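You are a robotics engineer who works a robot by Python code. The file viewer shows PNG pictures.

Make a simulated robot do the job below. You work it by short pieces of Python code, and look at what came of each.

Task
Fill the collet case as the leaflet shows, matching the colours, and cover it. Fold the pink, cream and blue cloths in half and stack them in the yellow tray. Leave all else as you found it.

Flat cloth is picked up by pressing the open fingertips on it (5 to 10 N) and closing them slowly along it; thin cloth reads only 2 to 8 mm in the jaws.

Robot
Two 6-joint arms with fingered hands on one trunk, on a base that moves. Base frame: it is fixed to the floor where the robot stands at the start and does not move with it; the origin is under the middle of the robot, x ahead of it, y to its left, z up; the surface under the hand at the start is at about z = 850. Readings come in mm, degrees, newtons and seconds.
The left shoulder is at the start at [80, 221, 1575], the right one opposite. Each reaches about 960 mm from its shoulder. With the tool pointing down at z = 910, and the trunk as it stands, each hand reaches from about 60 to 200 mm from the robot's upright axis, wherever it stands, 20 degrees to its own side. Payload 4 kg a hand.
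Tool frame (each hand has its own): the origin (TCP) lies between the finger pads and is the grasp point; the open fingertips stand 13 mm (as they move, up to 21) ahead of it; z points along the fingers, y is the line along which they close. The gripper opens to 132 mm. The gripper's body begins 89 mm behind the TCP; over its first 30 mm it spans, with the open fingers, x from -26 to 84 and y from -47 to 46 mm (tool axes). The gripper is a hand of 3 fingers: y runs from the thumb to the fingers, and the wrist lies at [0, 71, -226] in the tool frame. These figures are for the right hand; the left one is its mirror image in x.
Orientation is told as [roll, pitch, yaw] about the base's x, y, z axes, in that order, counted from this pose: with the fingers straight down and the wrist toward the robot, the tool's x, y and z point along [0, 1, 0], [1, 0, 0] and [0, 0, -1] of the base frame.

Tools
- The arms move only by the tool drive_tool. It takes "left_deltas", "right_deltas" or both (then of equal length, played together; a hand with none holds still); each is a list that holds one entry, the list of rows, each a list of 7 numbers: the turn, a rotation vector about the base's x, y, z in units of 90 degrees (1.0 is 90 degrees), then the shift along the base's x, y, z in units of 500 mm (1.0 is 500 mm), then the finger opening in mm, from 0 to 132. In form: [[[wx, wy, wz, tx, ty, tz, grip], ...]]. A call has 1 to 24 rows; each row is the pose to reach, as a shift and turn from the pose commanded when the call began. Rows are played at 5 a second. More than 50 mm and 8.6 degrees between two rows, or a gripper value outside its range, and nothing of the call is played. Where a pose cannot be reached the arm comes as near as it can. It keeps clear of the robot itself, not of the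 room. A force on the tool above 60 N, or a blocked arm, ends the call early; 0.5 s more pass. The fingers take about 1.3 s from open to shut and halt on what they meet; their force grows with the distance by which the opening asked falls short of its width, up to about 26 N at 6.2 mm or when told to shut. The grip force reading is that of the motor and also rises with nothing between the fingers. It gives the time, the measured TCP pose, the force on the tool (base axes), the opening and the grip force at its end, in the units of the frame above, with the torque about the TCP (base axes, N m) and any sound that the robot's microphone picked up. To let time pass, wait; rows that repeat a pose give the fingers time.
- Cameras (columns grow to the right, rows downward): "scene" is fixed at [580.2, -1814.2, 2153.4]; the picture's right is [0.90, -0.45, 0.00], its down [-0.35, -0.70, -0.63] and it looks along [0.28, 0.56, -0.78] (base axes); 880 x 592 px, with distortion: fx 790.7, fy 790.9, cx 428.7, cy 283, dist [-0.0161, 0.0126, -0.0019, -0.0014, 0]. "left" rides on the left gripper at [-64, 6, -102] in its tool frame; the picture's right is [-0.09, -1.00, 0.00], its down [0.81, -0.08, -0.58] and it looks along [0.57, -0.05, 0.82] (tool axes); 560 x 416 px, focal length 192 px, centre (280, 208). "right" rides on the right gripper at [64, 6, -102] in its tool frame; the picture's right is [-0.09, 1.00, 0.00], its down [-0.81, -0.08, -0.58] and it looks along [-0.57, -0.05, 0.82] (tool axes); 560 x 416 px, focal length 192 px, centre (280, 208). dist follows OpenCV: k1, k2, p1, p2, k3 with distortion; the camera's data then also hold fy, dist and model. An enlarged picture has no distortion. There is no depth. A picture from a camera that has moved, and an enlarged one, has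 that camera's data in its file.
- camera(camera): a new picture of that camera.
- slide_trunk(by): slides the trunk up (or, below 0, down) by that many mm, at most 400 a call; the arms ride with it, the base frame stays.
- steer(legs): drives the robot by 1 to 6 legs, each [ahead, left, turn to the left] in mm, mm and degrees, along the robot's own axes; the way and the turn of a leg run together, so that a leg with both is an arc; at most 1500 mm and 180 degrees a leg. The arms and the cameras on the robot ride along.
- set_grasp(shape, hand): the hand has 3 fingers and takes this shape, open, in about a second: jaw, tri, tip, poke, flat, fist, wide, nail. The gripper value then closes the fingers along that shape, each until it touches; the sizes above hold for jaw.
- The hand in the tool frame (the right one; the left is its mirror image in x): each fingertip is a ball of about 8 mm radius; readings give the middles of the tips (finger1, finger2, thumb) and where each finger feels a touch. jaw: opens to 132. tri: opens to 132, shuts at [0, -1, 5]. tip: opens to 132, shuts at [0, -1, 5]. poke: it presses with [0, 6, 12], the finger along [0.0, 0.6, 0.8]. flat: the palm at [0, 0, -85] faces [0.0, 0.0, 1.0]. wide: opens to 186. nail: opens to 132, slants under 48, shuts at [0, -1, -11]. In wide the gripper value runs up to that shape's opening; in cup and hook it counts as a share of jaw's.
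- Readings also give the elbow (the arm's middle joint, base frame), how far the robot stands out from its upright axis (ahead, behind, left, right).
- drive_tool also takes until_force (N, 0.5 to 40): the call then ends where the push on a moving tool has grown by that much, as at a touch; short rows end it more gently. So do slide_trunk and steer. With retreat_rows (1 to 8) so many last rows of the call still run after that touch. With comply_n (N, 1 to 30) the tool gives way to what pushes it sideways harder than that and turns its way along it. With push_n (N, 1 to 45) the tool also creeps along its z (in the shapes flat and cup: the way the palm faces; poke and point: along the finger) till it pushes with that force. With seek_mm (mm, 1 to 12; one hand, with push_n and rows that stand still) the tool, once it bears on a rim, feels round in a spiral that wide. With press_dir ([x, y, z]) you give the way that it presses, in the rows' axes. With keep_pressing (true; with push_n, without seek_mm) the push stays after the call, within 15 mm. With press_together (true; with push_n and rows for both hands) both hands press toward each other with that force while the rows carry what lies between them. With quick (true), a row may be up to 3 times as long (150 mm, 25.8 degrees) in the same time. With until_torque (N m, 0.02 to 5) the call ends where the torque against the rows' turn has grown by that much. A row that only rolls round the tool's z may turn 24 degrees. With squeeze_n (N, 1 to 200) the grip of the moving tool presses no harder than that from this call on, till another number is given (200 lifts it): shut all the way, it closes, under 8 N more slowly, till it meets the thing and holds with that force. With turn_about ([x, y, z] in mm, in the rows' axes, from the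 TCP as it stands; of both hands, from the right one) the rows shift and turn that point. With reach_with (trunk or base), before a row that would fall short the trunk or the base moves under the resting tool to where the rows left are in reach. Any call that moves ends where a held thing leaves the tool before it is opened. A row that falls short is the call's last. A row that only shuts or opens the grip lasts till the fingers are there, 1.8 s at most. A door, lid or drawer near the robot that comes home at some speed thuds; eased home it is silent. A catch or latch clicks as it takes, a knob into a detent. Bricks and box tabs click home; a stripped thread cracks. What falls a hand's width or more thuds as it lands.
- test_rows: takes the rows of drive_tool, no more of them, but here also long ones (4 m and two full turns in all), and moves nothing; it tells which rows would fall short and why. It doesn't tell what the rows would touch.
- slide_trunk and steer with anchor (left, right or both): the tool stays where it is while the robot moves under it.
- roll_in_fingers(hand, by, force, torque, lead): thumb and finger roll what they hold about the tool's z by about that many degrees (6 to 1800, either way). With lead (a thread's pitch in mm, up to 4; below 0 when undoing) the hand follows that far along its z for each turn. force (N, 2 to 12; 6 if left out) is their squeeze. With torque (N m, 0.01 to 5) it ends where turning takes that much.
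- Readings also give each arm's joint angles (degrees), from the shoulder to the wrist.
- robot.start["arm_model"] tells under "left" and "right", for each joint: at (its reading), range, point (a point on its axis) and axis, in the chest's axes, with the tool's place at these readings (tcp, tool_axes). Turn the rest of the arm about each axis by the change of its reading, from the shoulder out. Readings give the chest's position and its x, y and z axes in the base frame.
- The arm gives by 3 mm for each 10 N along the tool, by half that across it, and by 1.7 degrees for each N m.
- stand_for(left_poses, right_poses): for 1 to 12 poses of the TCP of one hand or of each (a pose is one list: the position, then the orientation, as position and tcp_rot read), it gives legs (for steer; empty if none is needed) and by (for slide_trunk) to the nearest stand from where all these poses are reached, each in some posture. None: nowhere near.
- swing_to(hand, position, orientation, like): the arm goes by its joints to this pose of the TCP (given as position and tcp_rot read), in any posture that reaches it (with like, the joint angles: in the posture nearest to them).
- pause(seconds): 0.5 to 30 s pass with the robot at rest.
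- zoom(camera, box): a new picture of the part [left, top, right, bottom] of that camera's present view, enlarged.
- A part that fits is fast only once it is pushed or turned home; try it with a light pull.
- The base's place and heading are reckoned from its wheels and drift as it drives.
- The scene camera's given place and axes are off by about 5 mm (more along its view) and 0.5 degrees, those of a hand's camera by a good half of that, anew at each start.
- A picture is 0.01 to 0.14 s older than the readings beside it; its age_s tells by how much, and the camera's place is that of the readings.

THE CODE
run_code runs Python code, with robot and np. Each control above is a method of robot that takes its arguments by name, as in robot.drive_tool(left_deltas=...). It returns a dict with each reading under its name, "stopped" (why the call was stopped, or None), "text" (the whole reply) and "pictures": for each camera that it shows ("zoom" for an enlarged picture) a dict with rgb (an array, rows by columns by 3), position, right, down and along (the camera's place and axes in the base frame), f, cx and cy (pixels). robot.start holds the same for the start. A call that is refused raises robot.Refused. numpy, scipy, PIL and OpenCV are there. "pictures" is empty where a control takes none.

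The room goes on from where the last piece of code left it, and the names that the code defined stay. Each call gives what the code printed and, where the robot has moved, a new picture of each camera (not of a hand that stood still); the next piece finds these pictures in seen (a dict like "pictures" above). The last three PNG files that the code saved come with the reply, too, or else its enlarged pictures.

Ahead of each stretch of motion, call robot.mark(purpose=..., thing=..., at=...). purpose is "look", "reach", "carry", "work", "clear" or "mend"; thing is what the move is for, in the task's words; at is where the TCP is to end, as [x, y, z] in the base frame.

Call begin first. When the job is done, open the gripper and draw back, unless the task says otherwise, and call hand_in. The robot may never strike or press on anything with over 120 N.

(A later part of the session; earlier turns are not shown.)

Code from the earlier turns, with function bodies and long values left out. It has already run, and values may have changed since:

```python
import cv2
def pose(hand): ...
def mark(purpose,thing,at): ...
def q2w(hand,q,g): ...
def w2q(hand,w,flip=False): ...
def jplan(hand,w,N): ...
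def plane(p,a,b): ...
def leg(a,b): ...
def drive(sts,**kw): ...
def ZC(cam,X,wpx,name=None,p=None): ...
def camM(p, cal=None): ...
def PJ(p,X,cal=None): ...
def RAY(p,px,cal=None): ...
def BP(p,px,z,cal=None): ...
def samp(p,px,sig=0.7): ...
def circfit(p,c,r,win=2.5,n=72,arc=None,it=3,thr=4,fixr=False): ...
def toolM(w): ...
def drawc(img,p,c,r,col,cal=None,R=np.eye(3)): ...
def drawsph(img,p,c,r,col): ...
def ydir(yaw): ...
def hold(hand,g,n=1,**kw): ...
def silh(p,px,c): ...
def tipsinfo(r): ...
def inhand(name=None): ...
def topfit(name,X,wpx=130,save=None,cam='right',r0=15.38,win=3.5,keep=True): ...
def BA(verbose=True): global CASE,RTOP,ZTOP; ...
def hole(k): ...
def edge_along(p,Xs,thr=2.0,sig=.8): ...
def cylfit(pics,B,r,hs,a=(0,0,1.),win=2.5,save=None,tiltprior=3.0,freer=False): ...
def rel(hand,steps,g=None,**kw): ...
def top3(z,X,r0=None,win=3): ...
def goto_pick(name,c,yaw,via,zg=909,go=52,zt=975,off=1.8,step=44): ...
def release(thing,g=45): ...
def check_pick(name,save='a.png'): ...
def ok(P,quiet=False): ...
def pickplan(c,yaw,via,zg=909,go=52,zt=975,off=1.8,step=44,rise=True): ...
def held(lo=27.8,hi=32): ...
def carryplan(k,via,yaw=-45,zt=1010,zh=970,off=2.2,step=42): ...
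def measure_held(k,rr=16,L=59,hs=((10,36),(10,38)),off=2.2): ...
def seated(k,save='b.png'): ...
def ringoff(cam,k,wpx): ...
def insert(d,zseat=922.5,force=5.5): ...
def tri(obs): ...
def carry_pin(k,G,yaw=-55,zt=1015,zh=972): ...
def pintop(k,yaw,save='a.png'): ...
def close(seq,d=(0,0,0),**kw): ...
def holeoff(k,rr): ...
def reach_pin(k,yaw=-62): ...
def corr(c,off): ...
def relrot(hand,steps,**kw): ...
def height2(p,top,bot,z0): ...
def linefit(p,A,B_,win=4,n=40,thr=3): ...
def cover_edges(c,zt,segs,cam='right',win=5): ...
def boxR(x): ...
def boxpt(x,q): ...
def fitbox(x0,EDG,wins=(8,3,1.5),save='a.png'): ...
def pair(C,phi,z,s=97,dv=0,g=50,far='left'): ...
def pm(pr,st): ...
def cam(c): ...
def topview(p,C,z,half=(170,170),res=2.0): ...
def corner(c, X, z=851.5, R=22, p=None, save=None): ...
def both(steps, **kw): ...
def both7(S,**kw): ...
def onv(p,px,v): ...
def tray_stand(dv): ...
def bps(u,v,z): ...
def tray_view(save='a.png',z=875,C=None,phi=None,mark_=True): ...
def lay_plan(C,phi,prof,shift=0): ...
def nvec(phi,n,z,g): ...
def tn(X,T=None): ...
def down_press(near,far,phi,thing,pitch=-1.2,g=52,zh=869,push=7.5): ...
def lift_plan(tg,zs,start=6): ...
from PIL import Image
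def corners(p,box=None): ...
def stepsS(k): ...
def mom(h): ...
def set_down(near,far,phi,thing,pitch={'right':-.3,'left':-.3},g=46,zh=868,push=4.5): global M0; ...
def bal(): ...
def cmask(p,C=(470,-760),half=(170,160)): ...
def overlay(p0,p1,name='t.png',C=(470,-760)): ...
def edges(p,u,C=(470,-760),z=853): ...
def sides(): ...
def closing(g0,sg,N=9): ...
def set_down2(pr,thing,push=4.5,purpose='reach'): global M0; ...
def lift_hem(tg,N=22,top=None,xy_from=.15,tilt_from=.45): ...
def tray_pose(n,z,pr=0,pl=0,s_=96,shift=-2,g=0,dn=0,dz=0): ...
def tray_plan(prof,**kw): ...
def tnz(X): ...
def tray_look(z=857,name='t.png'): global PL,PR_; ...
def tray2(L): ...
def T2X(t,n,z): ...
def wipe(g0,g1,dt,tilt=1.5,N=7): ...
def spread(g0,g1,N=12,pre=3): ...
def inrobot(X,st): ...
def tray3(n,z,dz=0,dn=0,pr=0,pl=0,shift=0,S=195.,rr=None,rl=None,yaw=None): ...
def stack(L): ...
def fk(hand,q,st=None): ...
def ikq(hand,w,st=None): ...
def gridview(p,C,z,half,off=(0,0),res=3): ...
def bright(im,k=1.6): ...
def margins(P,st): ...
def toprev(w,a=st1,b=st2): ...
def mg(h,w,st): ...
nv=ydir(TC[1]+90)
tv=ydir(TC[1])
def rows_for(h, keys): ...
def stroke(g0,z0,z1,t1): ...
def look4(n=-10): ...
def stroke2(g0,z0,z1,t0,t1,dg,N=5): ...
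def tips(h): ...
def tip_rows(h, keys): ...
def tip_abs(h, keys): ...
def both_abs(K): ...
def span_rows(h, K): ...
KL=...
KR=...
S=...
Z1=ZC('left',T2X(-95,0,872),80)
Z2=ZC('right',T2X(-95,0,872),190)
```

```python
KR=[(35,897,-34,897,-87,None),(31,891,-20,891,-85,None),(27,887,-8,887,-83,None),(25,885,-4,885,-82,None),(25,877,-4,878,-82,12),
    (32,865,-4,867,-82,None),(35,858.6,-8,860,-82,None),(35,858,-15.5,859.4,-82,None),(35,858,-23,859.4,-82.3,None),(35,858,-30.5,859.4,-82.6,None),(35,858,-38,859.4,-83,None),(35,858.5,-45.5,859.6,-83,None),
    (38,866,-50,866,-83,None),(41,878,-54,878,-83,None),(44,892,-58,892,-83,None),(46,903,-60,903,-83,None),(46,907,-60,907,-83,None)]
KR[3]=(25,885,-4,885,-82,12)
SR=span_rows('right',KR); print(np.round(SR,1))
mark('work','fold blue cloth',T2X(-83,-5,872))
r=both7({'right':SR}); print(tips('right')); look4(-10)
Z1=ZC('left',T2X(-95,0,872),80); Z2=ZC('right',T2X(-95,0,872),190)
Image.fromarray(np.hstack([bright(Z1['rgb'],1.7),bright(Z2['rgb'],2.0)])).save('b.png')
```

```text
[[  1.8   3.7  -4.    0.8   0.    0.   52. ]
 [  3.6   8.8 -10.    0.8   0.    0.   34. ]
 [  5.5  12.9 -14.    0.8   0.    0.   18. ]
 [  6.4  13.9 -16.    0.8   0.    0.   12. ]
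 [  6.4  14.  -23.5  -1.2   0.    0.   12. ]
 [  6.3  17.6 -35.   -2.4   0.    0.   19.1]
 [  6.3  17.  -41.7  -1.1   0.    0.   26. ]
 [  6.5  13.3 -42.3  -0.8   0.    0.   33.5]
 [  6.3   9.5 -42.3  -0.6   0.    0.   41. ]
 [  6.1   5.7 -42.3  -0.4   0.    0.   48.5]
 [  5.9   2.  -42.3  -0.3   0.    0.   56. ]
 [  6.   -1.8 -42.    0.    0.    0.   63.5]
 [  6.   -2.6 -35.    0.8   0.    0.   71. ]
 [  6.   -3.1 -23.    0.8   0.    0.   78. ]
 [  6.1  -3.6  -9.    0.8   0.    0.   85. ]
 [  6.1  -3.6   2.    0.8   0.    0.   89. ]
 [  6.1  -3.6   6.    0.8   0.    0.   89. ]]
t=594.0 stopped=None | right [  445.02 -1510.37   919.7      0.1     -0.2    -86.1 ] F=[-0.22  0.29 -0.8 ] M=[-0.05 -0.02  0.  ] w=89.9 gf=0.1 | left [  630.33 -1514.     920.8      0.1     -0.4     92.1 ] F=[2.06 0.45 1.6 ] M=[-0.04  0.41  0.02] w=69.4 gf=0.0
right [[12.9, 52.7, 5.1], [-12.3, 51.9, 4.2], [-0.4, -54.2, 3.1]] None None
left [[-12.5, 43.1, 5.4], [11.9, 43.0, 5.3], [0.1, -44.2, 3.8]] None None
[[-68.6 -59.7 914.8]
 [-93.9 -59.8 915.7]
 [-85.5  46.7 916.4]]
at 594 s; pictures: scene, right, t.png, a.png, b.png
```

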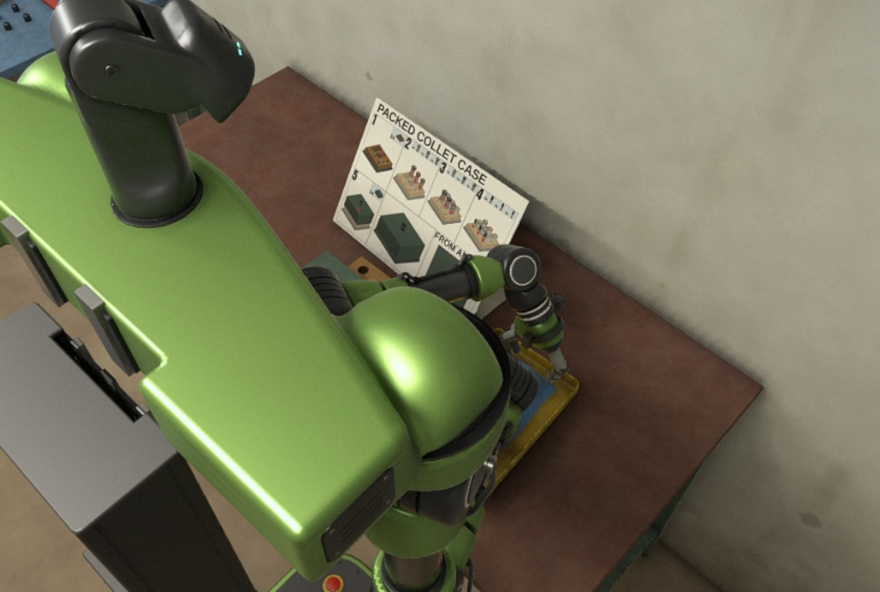

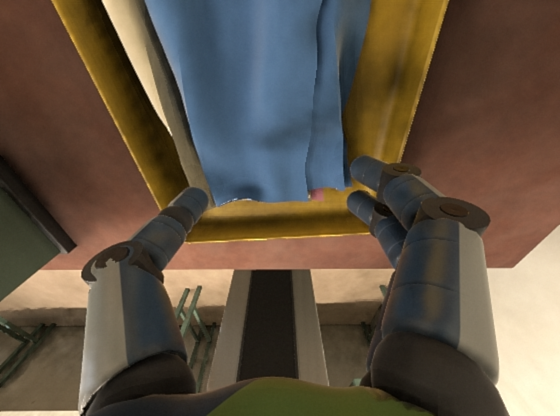

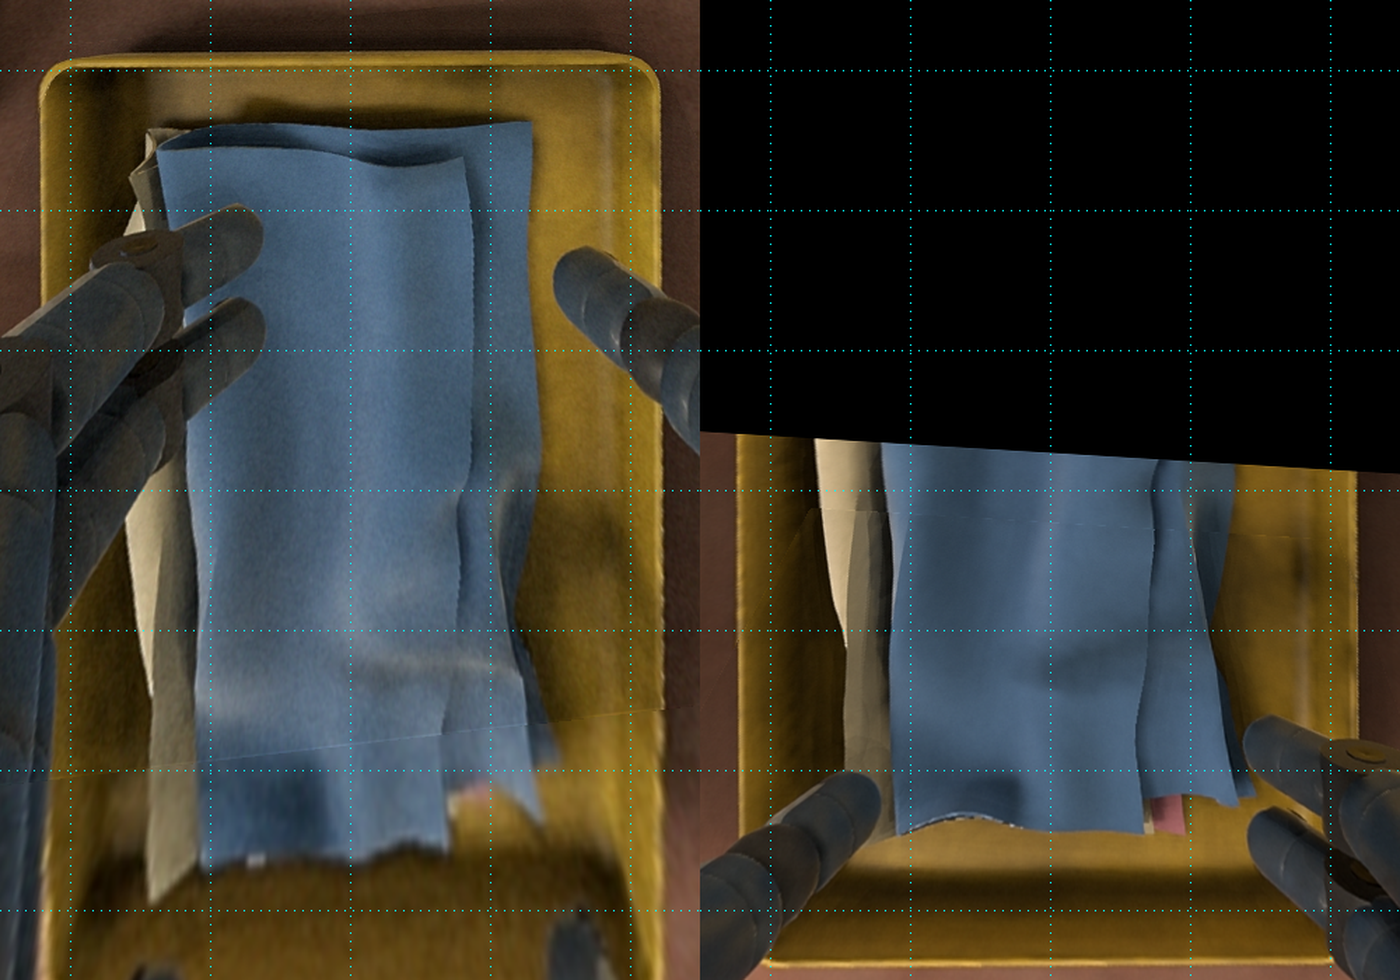

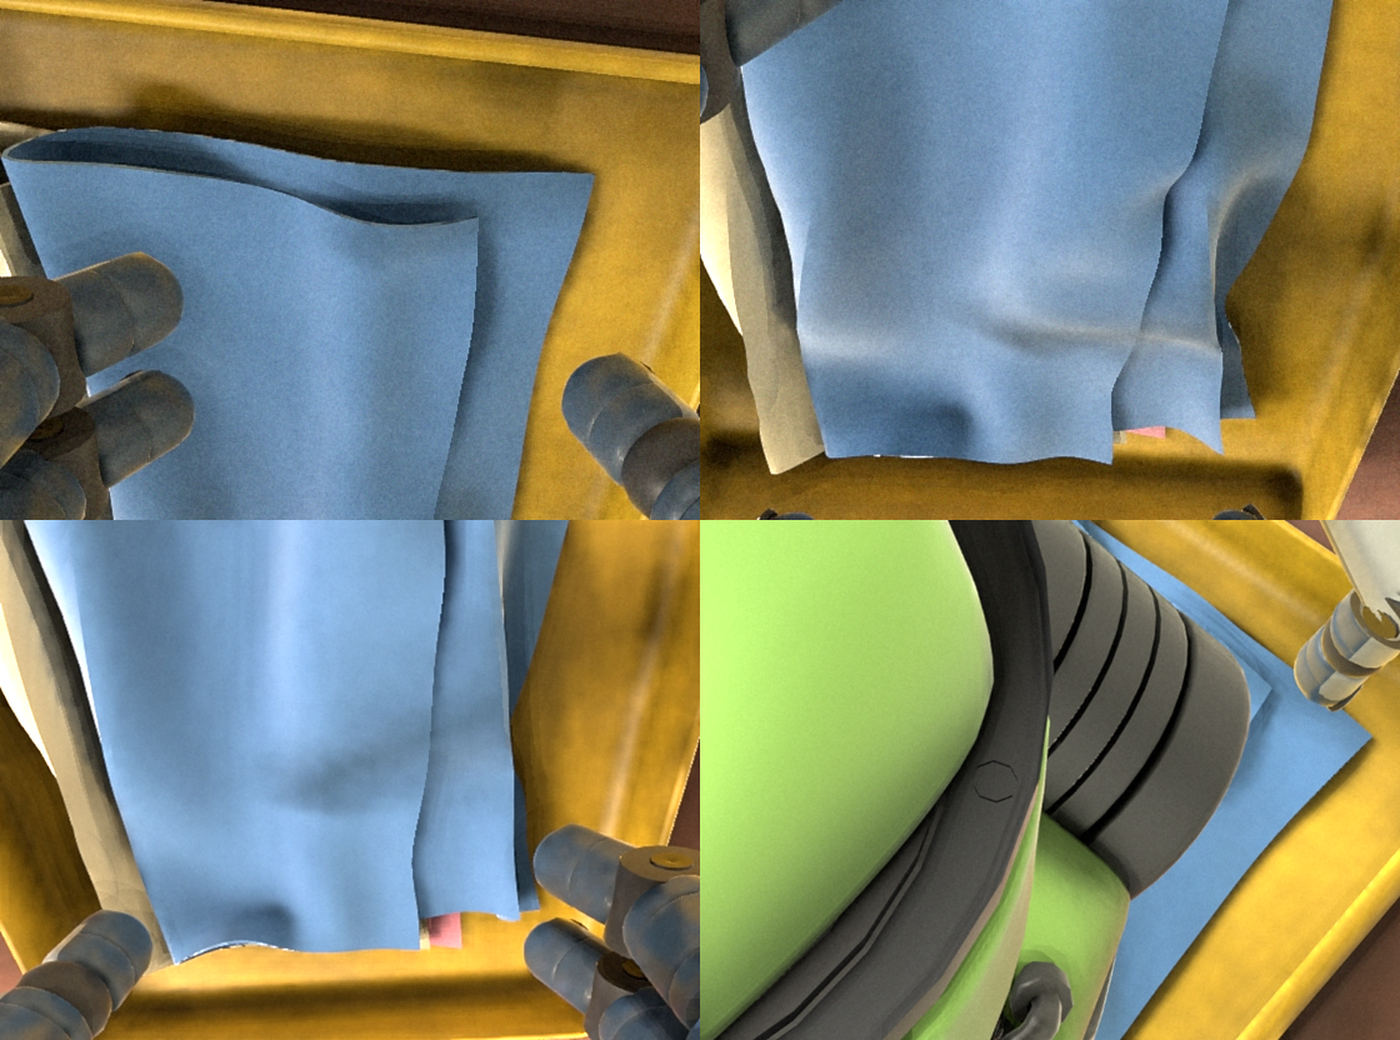

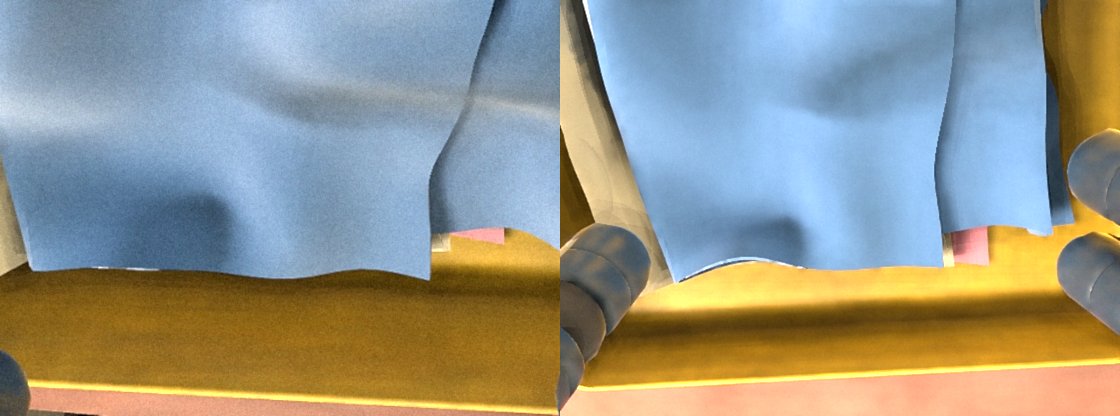

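```python
mark('mend','blue cloth top hem',T2X(-96,22,875))
def gather(pin,hem,z,t,start):
    K=list(start)+[(pin,z+12,hem,z+12,t,None),(pin,z+4,hem,z+4,t,None),(pin,z,hem,z+.3,t,None)]
    sp=pin-hem
    for i in range(1,8):
        s=sp-(sp-17)*i/7; K.append((pin,z,pin-s,z+.3,t,None if i<7 else 0))
    K+=[(pin,z-.3,pin-17,z-.3,t,0)]
    return K
KL=gather(21,-24,863,95,[(24,903,-54,904,100,None),(23,896,-40,896,97,None),(21,886,-28,886,95,None)])
KR=gather(30,-15,861.7,-96,[(42,903,-48,903,-86,None),(36,896,-32,896,-91,None),(31,886,-19,886,-95,None)])
S={'left':span_rows('left',KL),'right':span_rows('right',KR)}
M0={h:mom(h) for h in ('left','right')}
r=both7(S,squeeze_n=8); bal(); print(tips('left'));print(tips('right')); look4(5)
```

```text
t=597.4 stopped=None | right [  431.64 -1481.33   874.7      0.3      0.     -86.2 ] F=[-0.17 -0.79  0.9 ] M=[ 0.01 -0.01  0.01] w=4.2 gf=8.1 | left [  622.15 -1484.64   875.       0.2      0.1     92.1 ] F=[2.32 0.89 1.8 ] M=[-0.14  0.41  0.02] w=9.0 gf=7.6
right [[11.8, 8.1, 5.2], [-12.3, 8.7, 4.4], [0.5, -7.2, 2.9]] None None
left [[-12.0, 9.2, 3.5], [12.4, 8.3, 2.4], [0.5, -6.8, 0.7]] None None
left press 0.2 N, acts at -474 mm (left of TCP) Fv 0.9
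right press 1.7 N, acts at +34 mm (left of TCP) Fv -0.8
[[106.6  21.3 871.4]
 [ 82.2  20.3 872.6]
 [ 94.1   5.3 874.3]]
[[ -83.6   14.3  869.6]
 [-107.6   12.9  870.2]
 [ -95.4   29.2  871.8]]
at 597 s; pictures: scene, right, left, t.png, a.png
```

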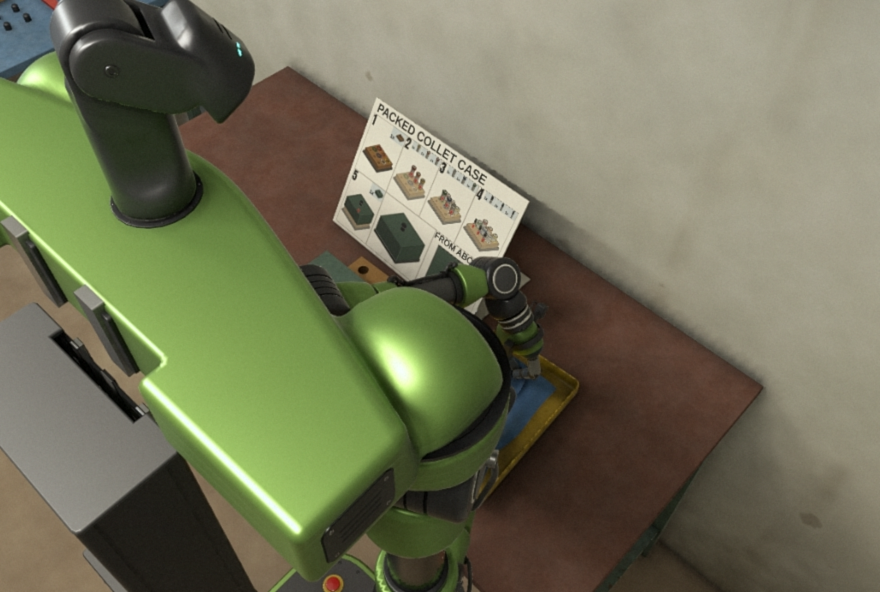

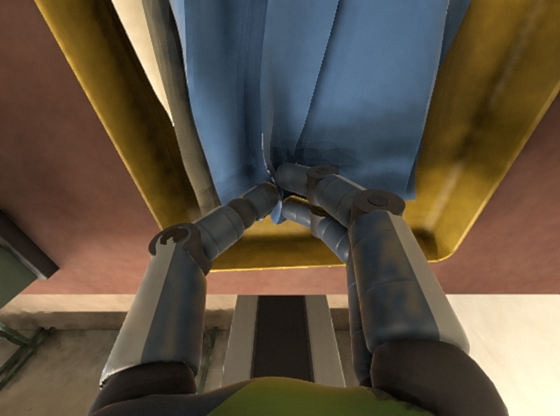

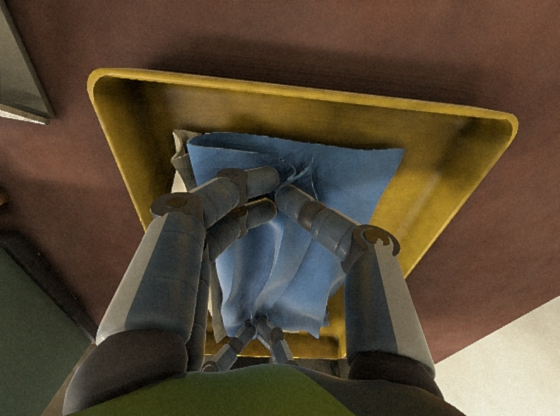

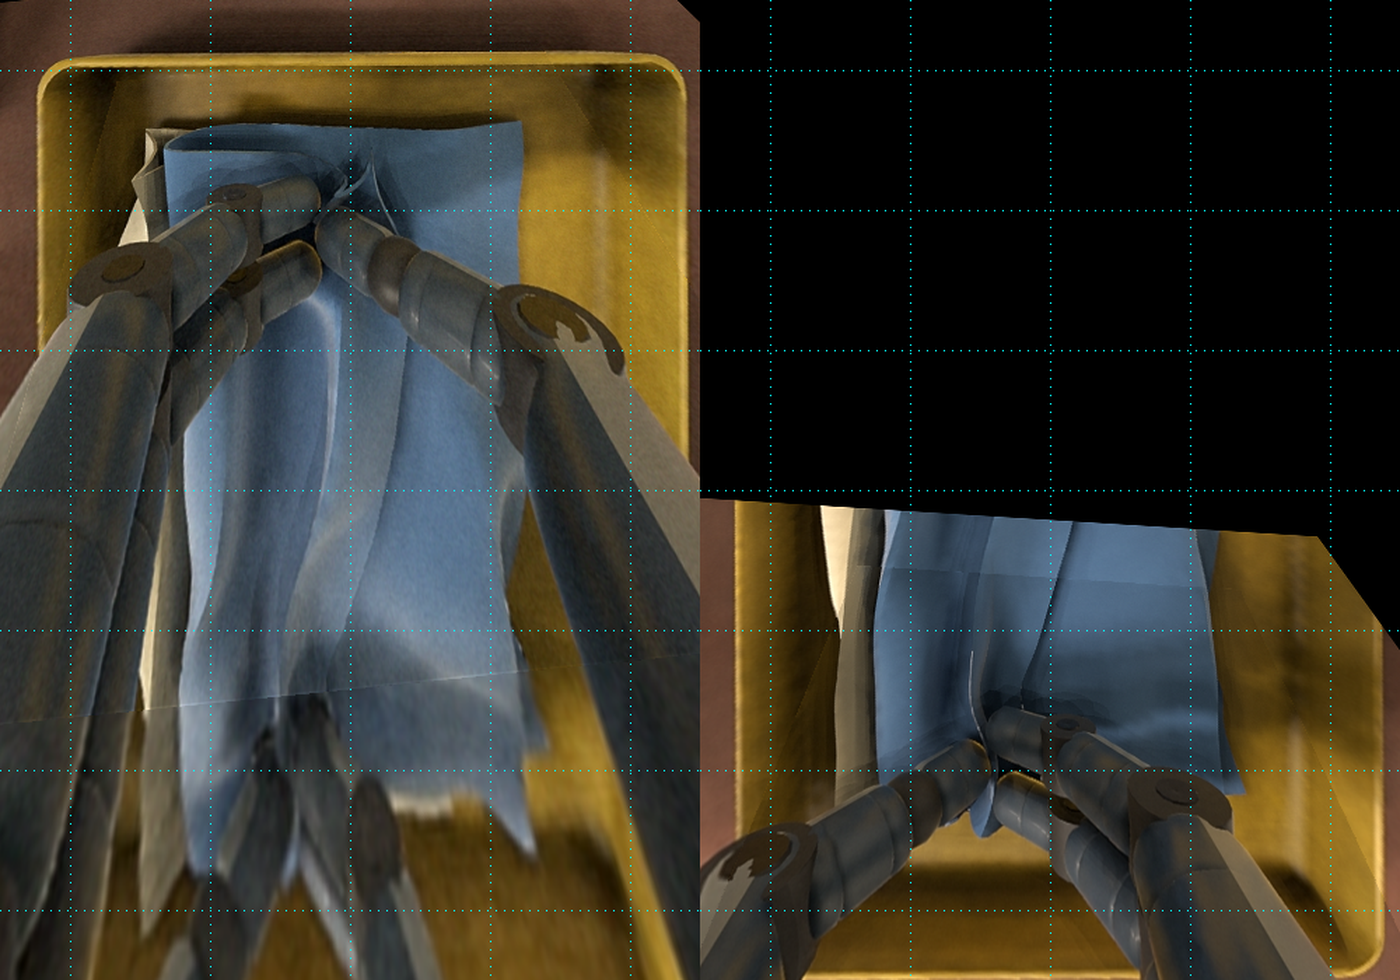

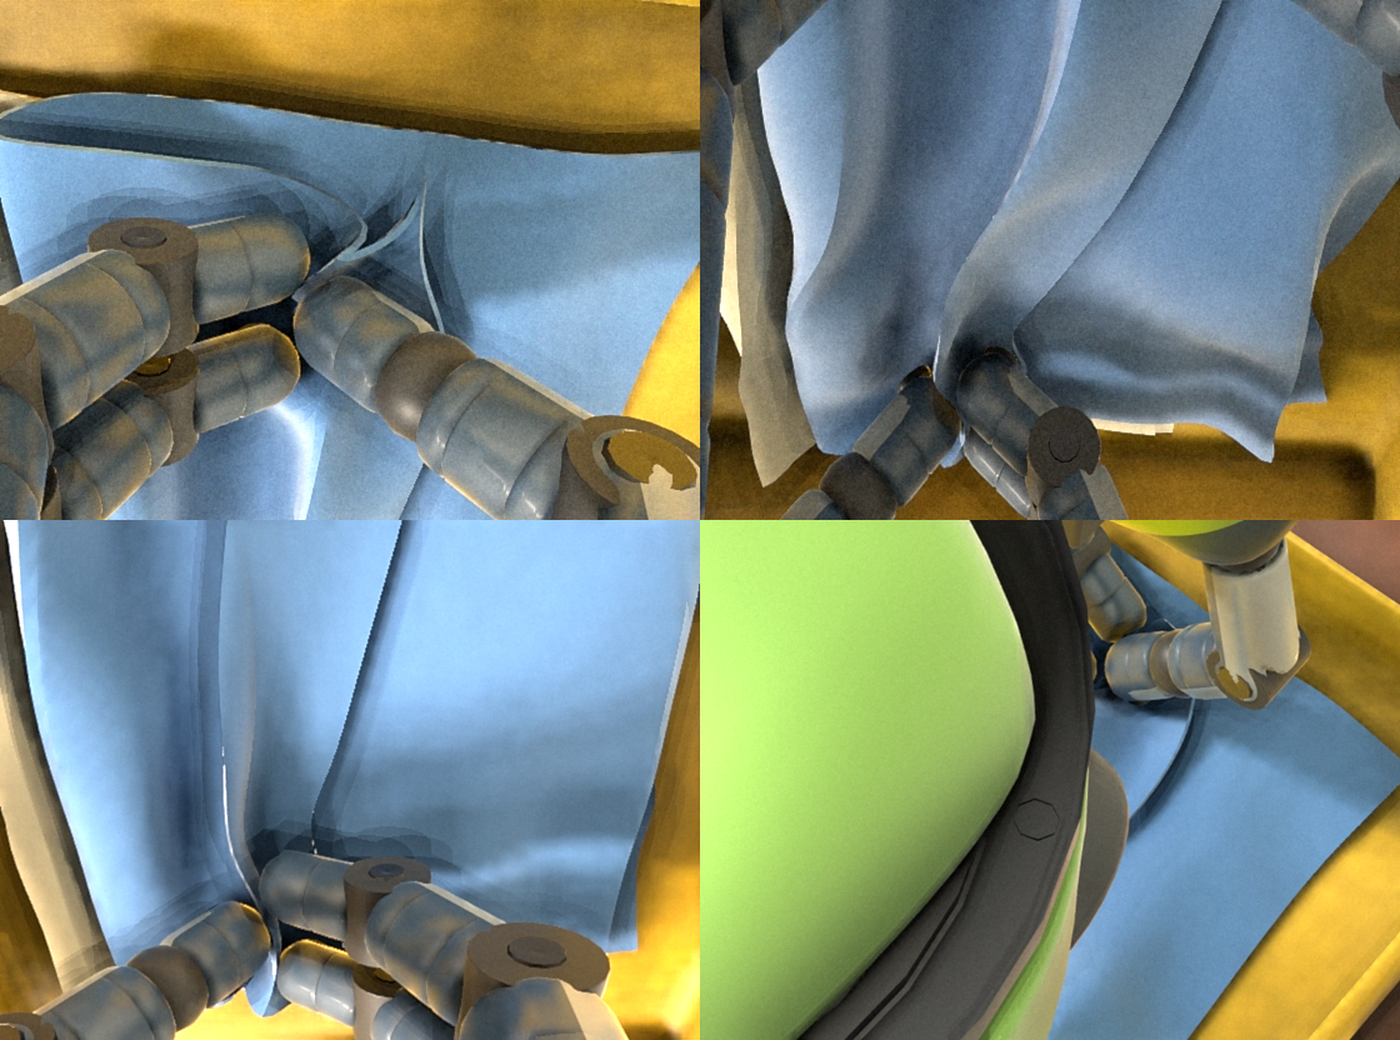

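```python
def pinch_view():
    Z1=ZC('left',pose('left')[:3]+[0,0,-4],90); Z2=ZC('right',pose('right')[:3]+[0,0,-4],90); Z3=ZC('left',pose('right')[:3]+[0,0,-4],60); Z4=ZC('scene',pose('left')[:3]+[30,24,-6],50)
    a=cv2.resize(bright(Z4['rgb'],1.8),(620,416))[:,30:590]
    Image.fromarray(np.vstack([np.hstack([bright(Z1['rgb'],2.2),bright(Z2['rgb'],2.0)]),np.hstack([bright(Z3['rgb'],1.8),a])])).save('b.png')
pinch_view()
```

```text
at 597 s; pictures: b.png
```

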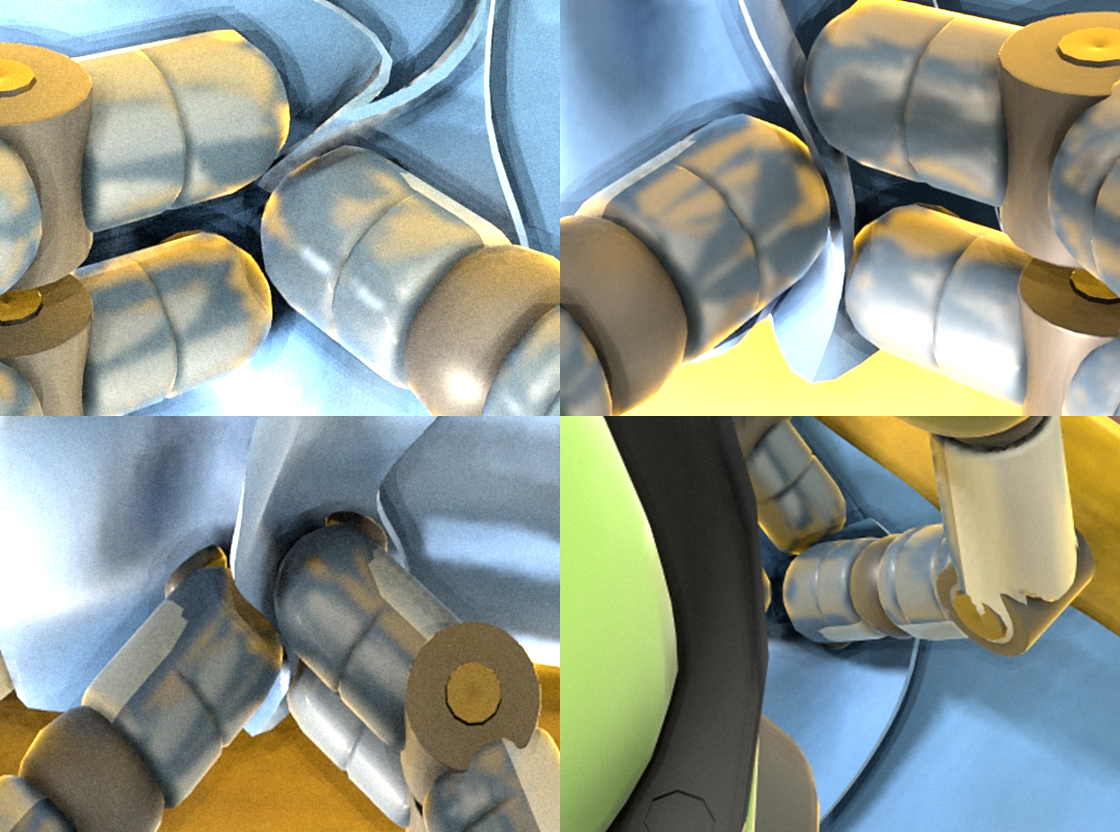

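```python
mark('mend','blue cloth far corner',T2X(94,0,892))
KL=[(21,868,4,868,94,0),(22,874,-4,874,94,None),(22,879,-15,879,94,None),(22,881,-24,881,94,None)]
r=both7({'left':span_rows('left',KL)}); print(tips('left'))
Z3=ZC('left',T2X(95,0,872),150); Z4=ZC('scene',T2X(95,-5,872)+[30,24,0],60)
a=cv2.resize(bright(Z4['rgb'],1.6),(620,416))
Image.fromarray(np.hstack([bright(Z3['rgb'],1.6),a])).save('a.png'); tray_look(874,'t.png')
```

```text
t=598.9 stopped=None | right [  431.26 -1481.52   874.6      0.3      0.     -86.2 ] F=[ 0.22 -0.29  1.2 ] M=[-0.05  0.02  0.01] w=3.6 gf=8.0 | left [  622.74 -1497.64   893.6      0.2      0.1     92.1 ] F=[2.1 1.5 0.6] M=[-0.24  0.41  0.03] w=28.1 gf=0.0
right [[12.2, 9.0, 4.7], [-12.3, 8.7, 4.4], [-0.4, -7.3, 3.3]] None None
left [[-11.9, 21.5, 4.9], [12.4, 22.4, 5.5], [0.2, -22.7, 4.4]] None None
[[106.6  20.6 888.6]
 [ 82.3  21.4 888.1]
 [ 94.6 -23.7 889.2]]
at 599 s; pictures: scene, left, a.png, t.png
```

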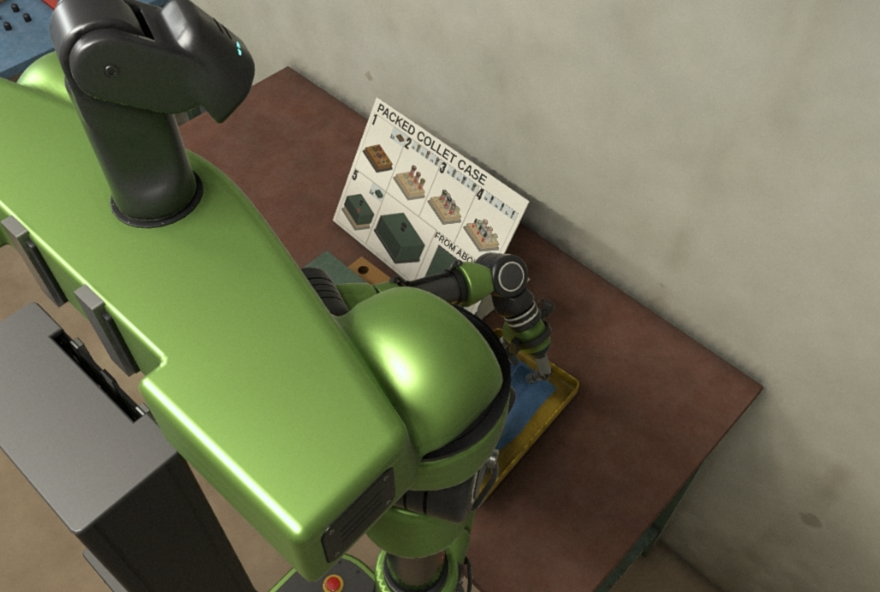

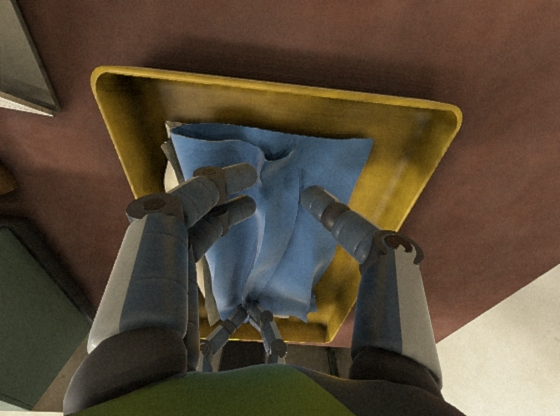

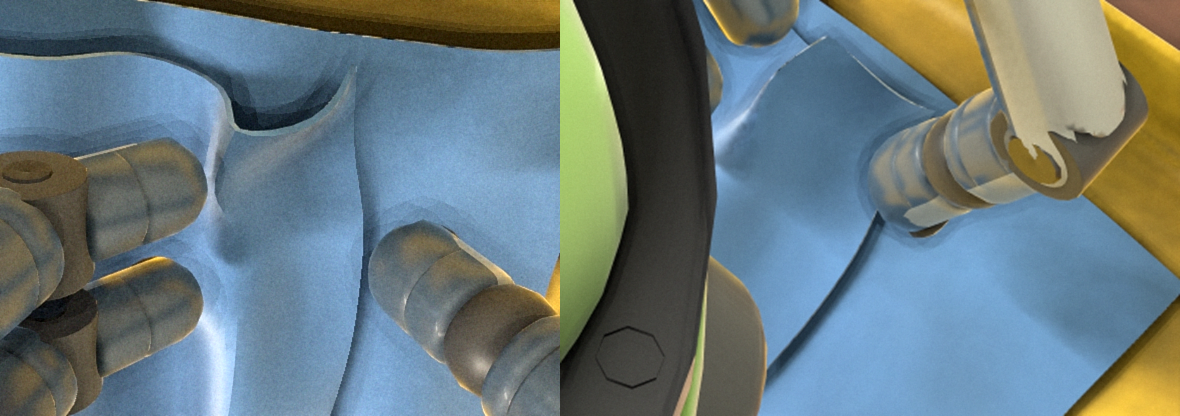

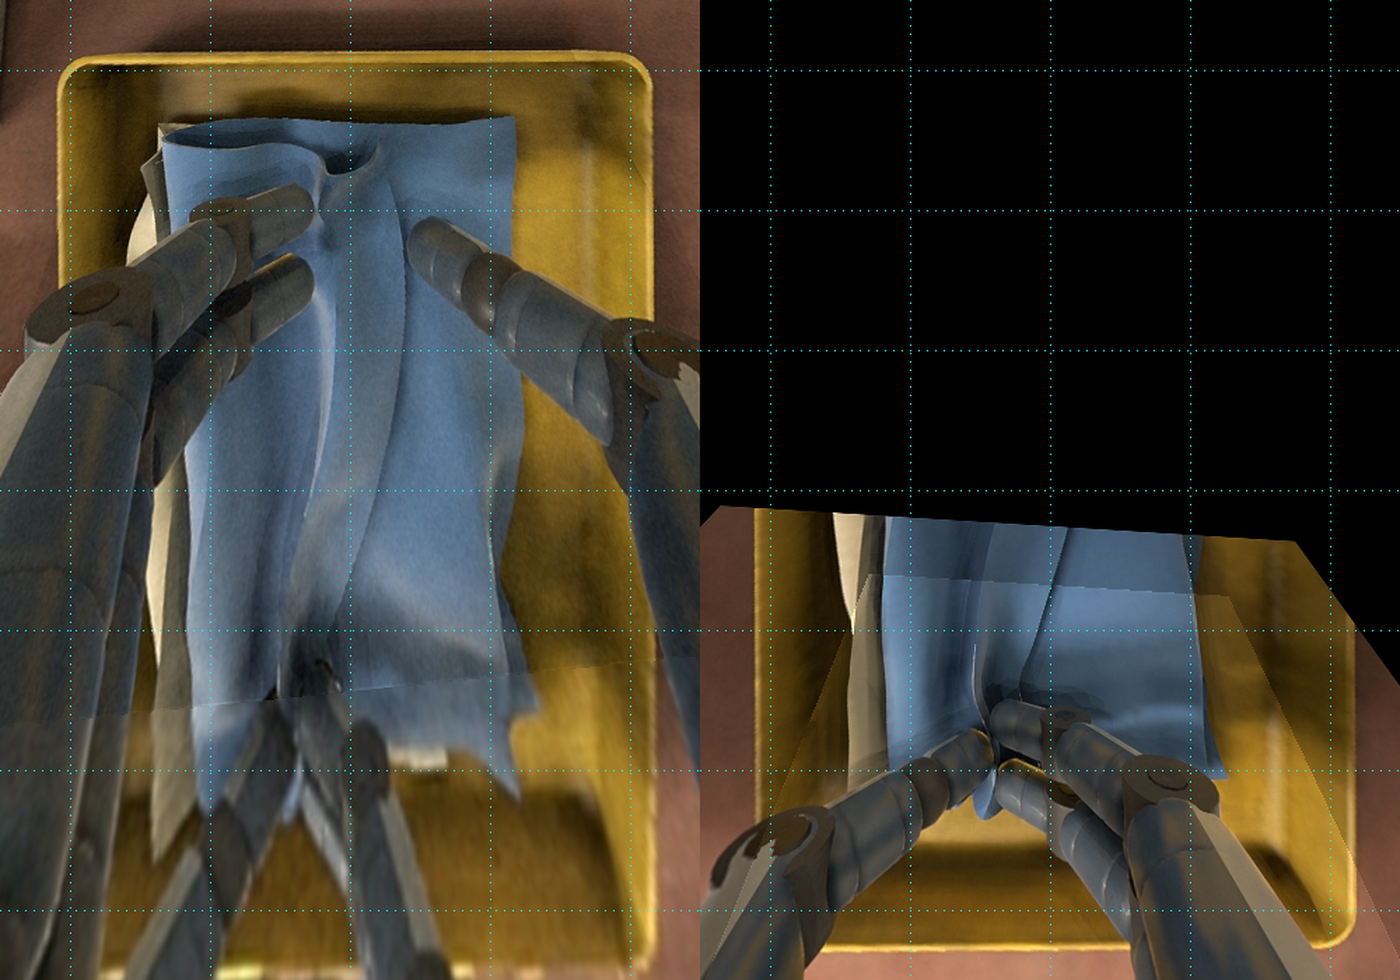

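```python
mark('mend','blue cloth far corner',T2X(76,8,876))
KL=[(20,880,-24,880,89,None),(18,878,-24,878,82,None),(17,873,-24,873,77,None),(17,866,-24,866.5,76,None),(17,863.3,-24,864,76,None)]
for i in range(1,7):
    s=41-(41-17)*i/6; KL.append((17,863.3,17-s,863.8,76,None if i<6 else 0))
KL+=[(17,863,0,863,76,0)]
r=both7({'left':span_rows('left',KL)},squeeze_n=8); print(tips('left')); pinch_view(); tray_look(872,'t.png')
```

```text
t=602.5 stopped=None | right [  431.17 -1481.49   874.6      0.3      0.     -86.2 ] F=[ 0.28 -0.1   1.3 ] M=[-0.09  0.03  0.03] w=3.6 gf=7.9 | left [  603.13 -1489.19   875.2      0.2      0.      92.1 ] F=[2.29 1.43 2.  ] M=[-0.18  0.42  0.03] w=5.5 gf=8.2
right [[12.2, 9.0, 4.7], [-12.3, 8.7, 4.4], [-0.4, -7.3, 3.3]] None None
left [[-12.2, 6.2, 3.0], [11.3, 6.4, 3.6], [0.1, -5.3, 0.4]] None None
[[ 87.6  14.4 872.2]
 [ 64.1  14.6 871.6]
 [ 75.4   2.9 874.8]]
at 602 s; pictures: scene, left, b.png, t.png
```

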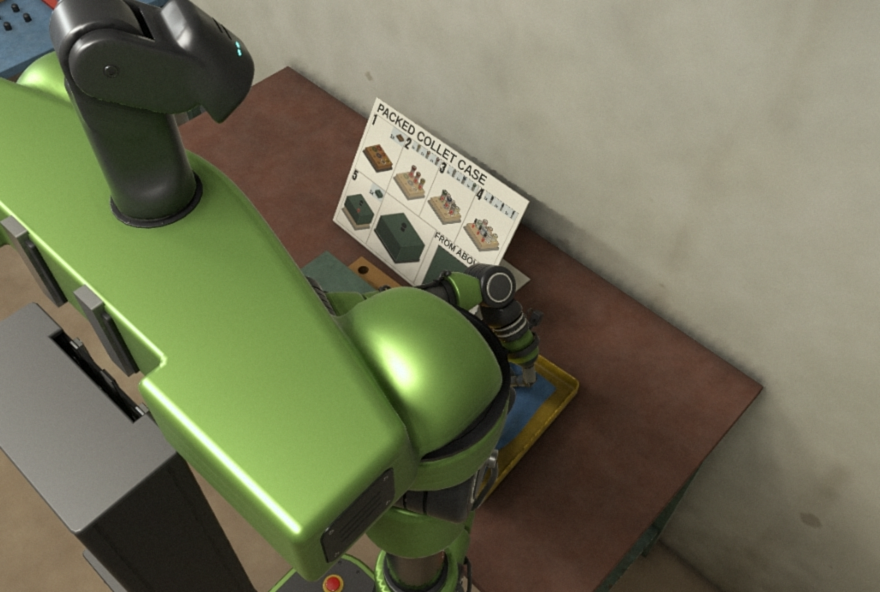

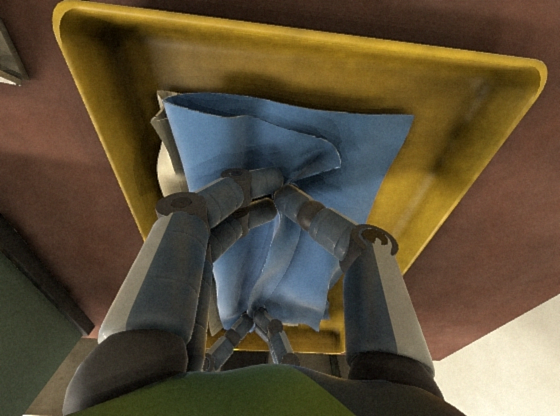

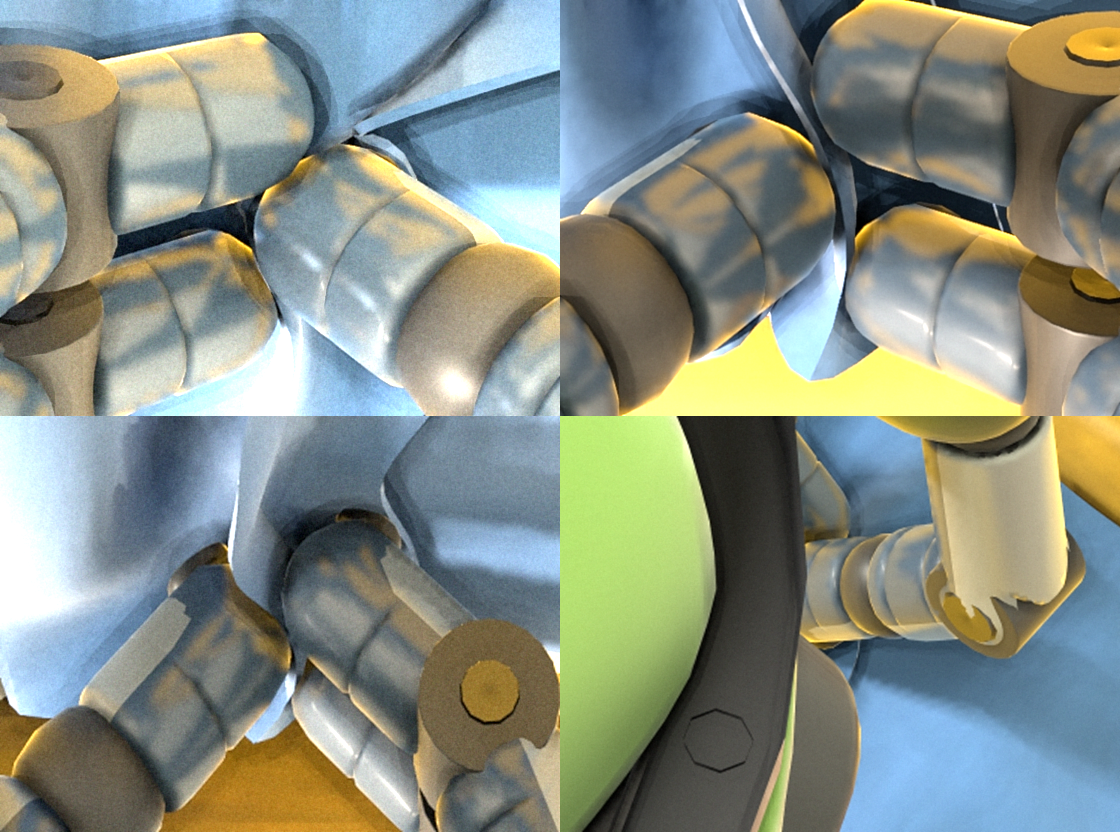

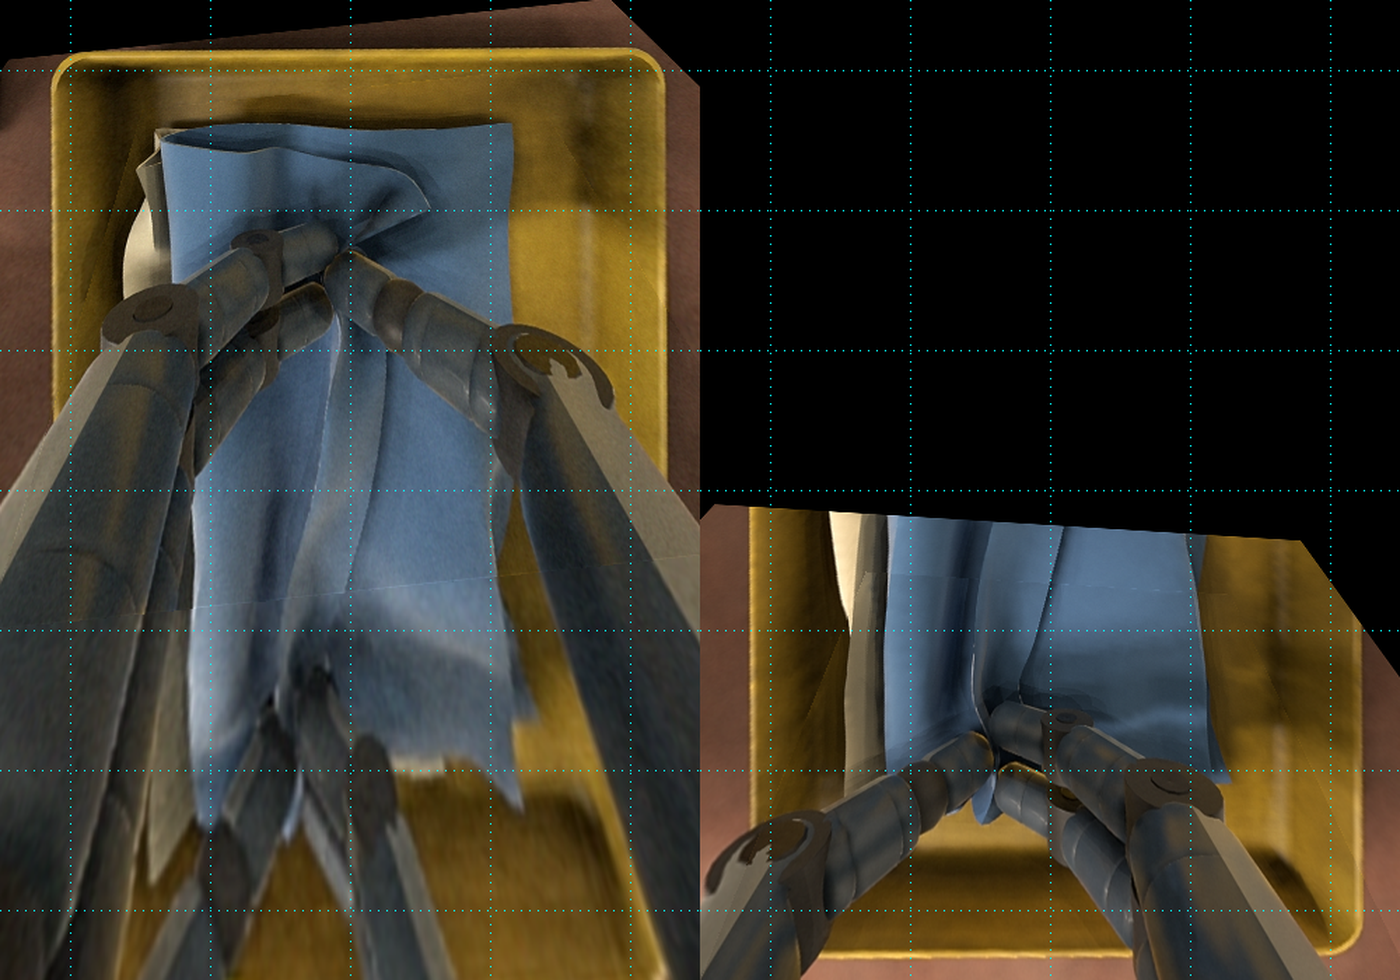

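```python
mark('mend','blue cloth far corner',T2X(88,0,895))
KL=[(17,868,0,868,76,0),(19,875,-8,875,79,None),(21,881,-17,881,83,None),(22,884,-25,884,87,None),(22,885,-26,885,88,None),(22,885,-26,885,88,None),(22,885,-26,885,88,None)]
SR=[]
for dt,dn,dz in ((0,0,1),(0,0,4),(.5,-1,11),(1.5,-3,21),(3,-5,32),(4,-7,41),(4.5,-8,45)):
    d=tv*dt+nv*dn; SR.append((d[0],d[1],dz,0,0,0,0))
r=both7({'left':span_rows('left',KL),'right':SR},squeeze_n=10); print(tips('left'))
Z3=ZC('left',T2X(85,0,875),190); Z4=ZC('scene',T2X(85,-5,875)+[30,24,0],70); Z5=ZC('left',T2X(-20,5,890),130); Z2=ZC('right',pose('right')[:3]+[0,0,-4],110)
a=cv2.resize(bright(Z4['rgb'],1.6),(620,416))[:,30:590]
Image.fromarray(np.vstack([np.hstack([bright(Z3['rgb'],1.6),a]),np.hstack([bright(Z5['rgb'],1.6),bright(Z2['rgb'],1.8)])])).save('a.png'); tray_look(874,'t.png')
```

```text
t=604.3 stopped=None | right [  436.21 -1489.25   918.7      0.3      0.     -86.2 ] F=[-0.44  0.57 -0.8 ] M=[-0.07 -0.06  0.  ] w=3.5 gf=10.2 | left [  615.71 -1499.02   896.6      0.2      0.      92.1 ] F=[2.35 0.99 0.6 ] M=[-0.17  0.45  0.01] w=32.3 gf=0.1
right [[12.0, 8.4, 4.4], [-12.1, 8.0, 4.5], [0.8, -6.0, 1.4]] None None
left [[-12.8, 23.5, 4.7], [11.8, 23.6, 4.9], [0.1, -25.2, 4.3]] None None
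[[100.4  21.4 891.9]
 [ 75.8  21.5 891.7]
 [ 87.6 -27.3 892.3]]
at 604 s; pictures: scene, right, left, a.png, t.png
```

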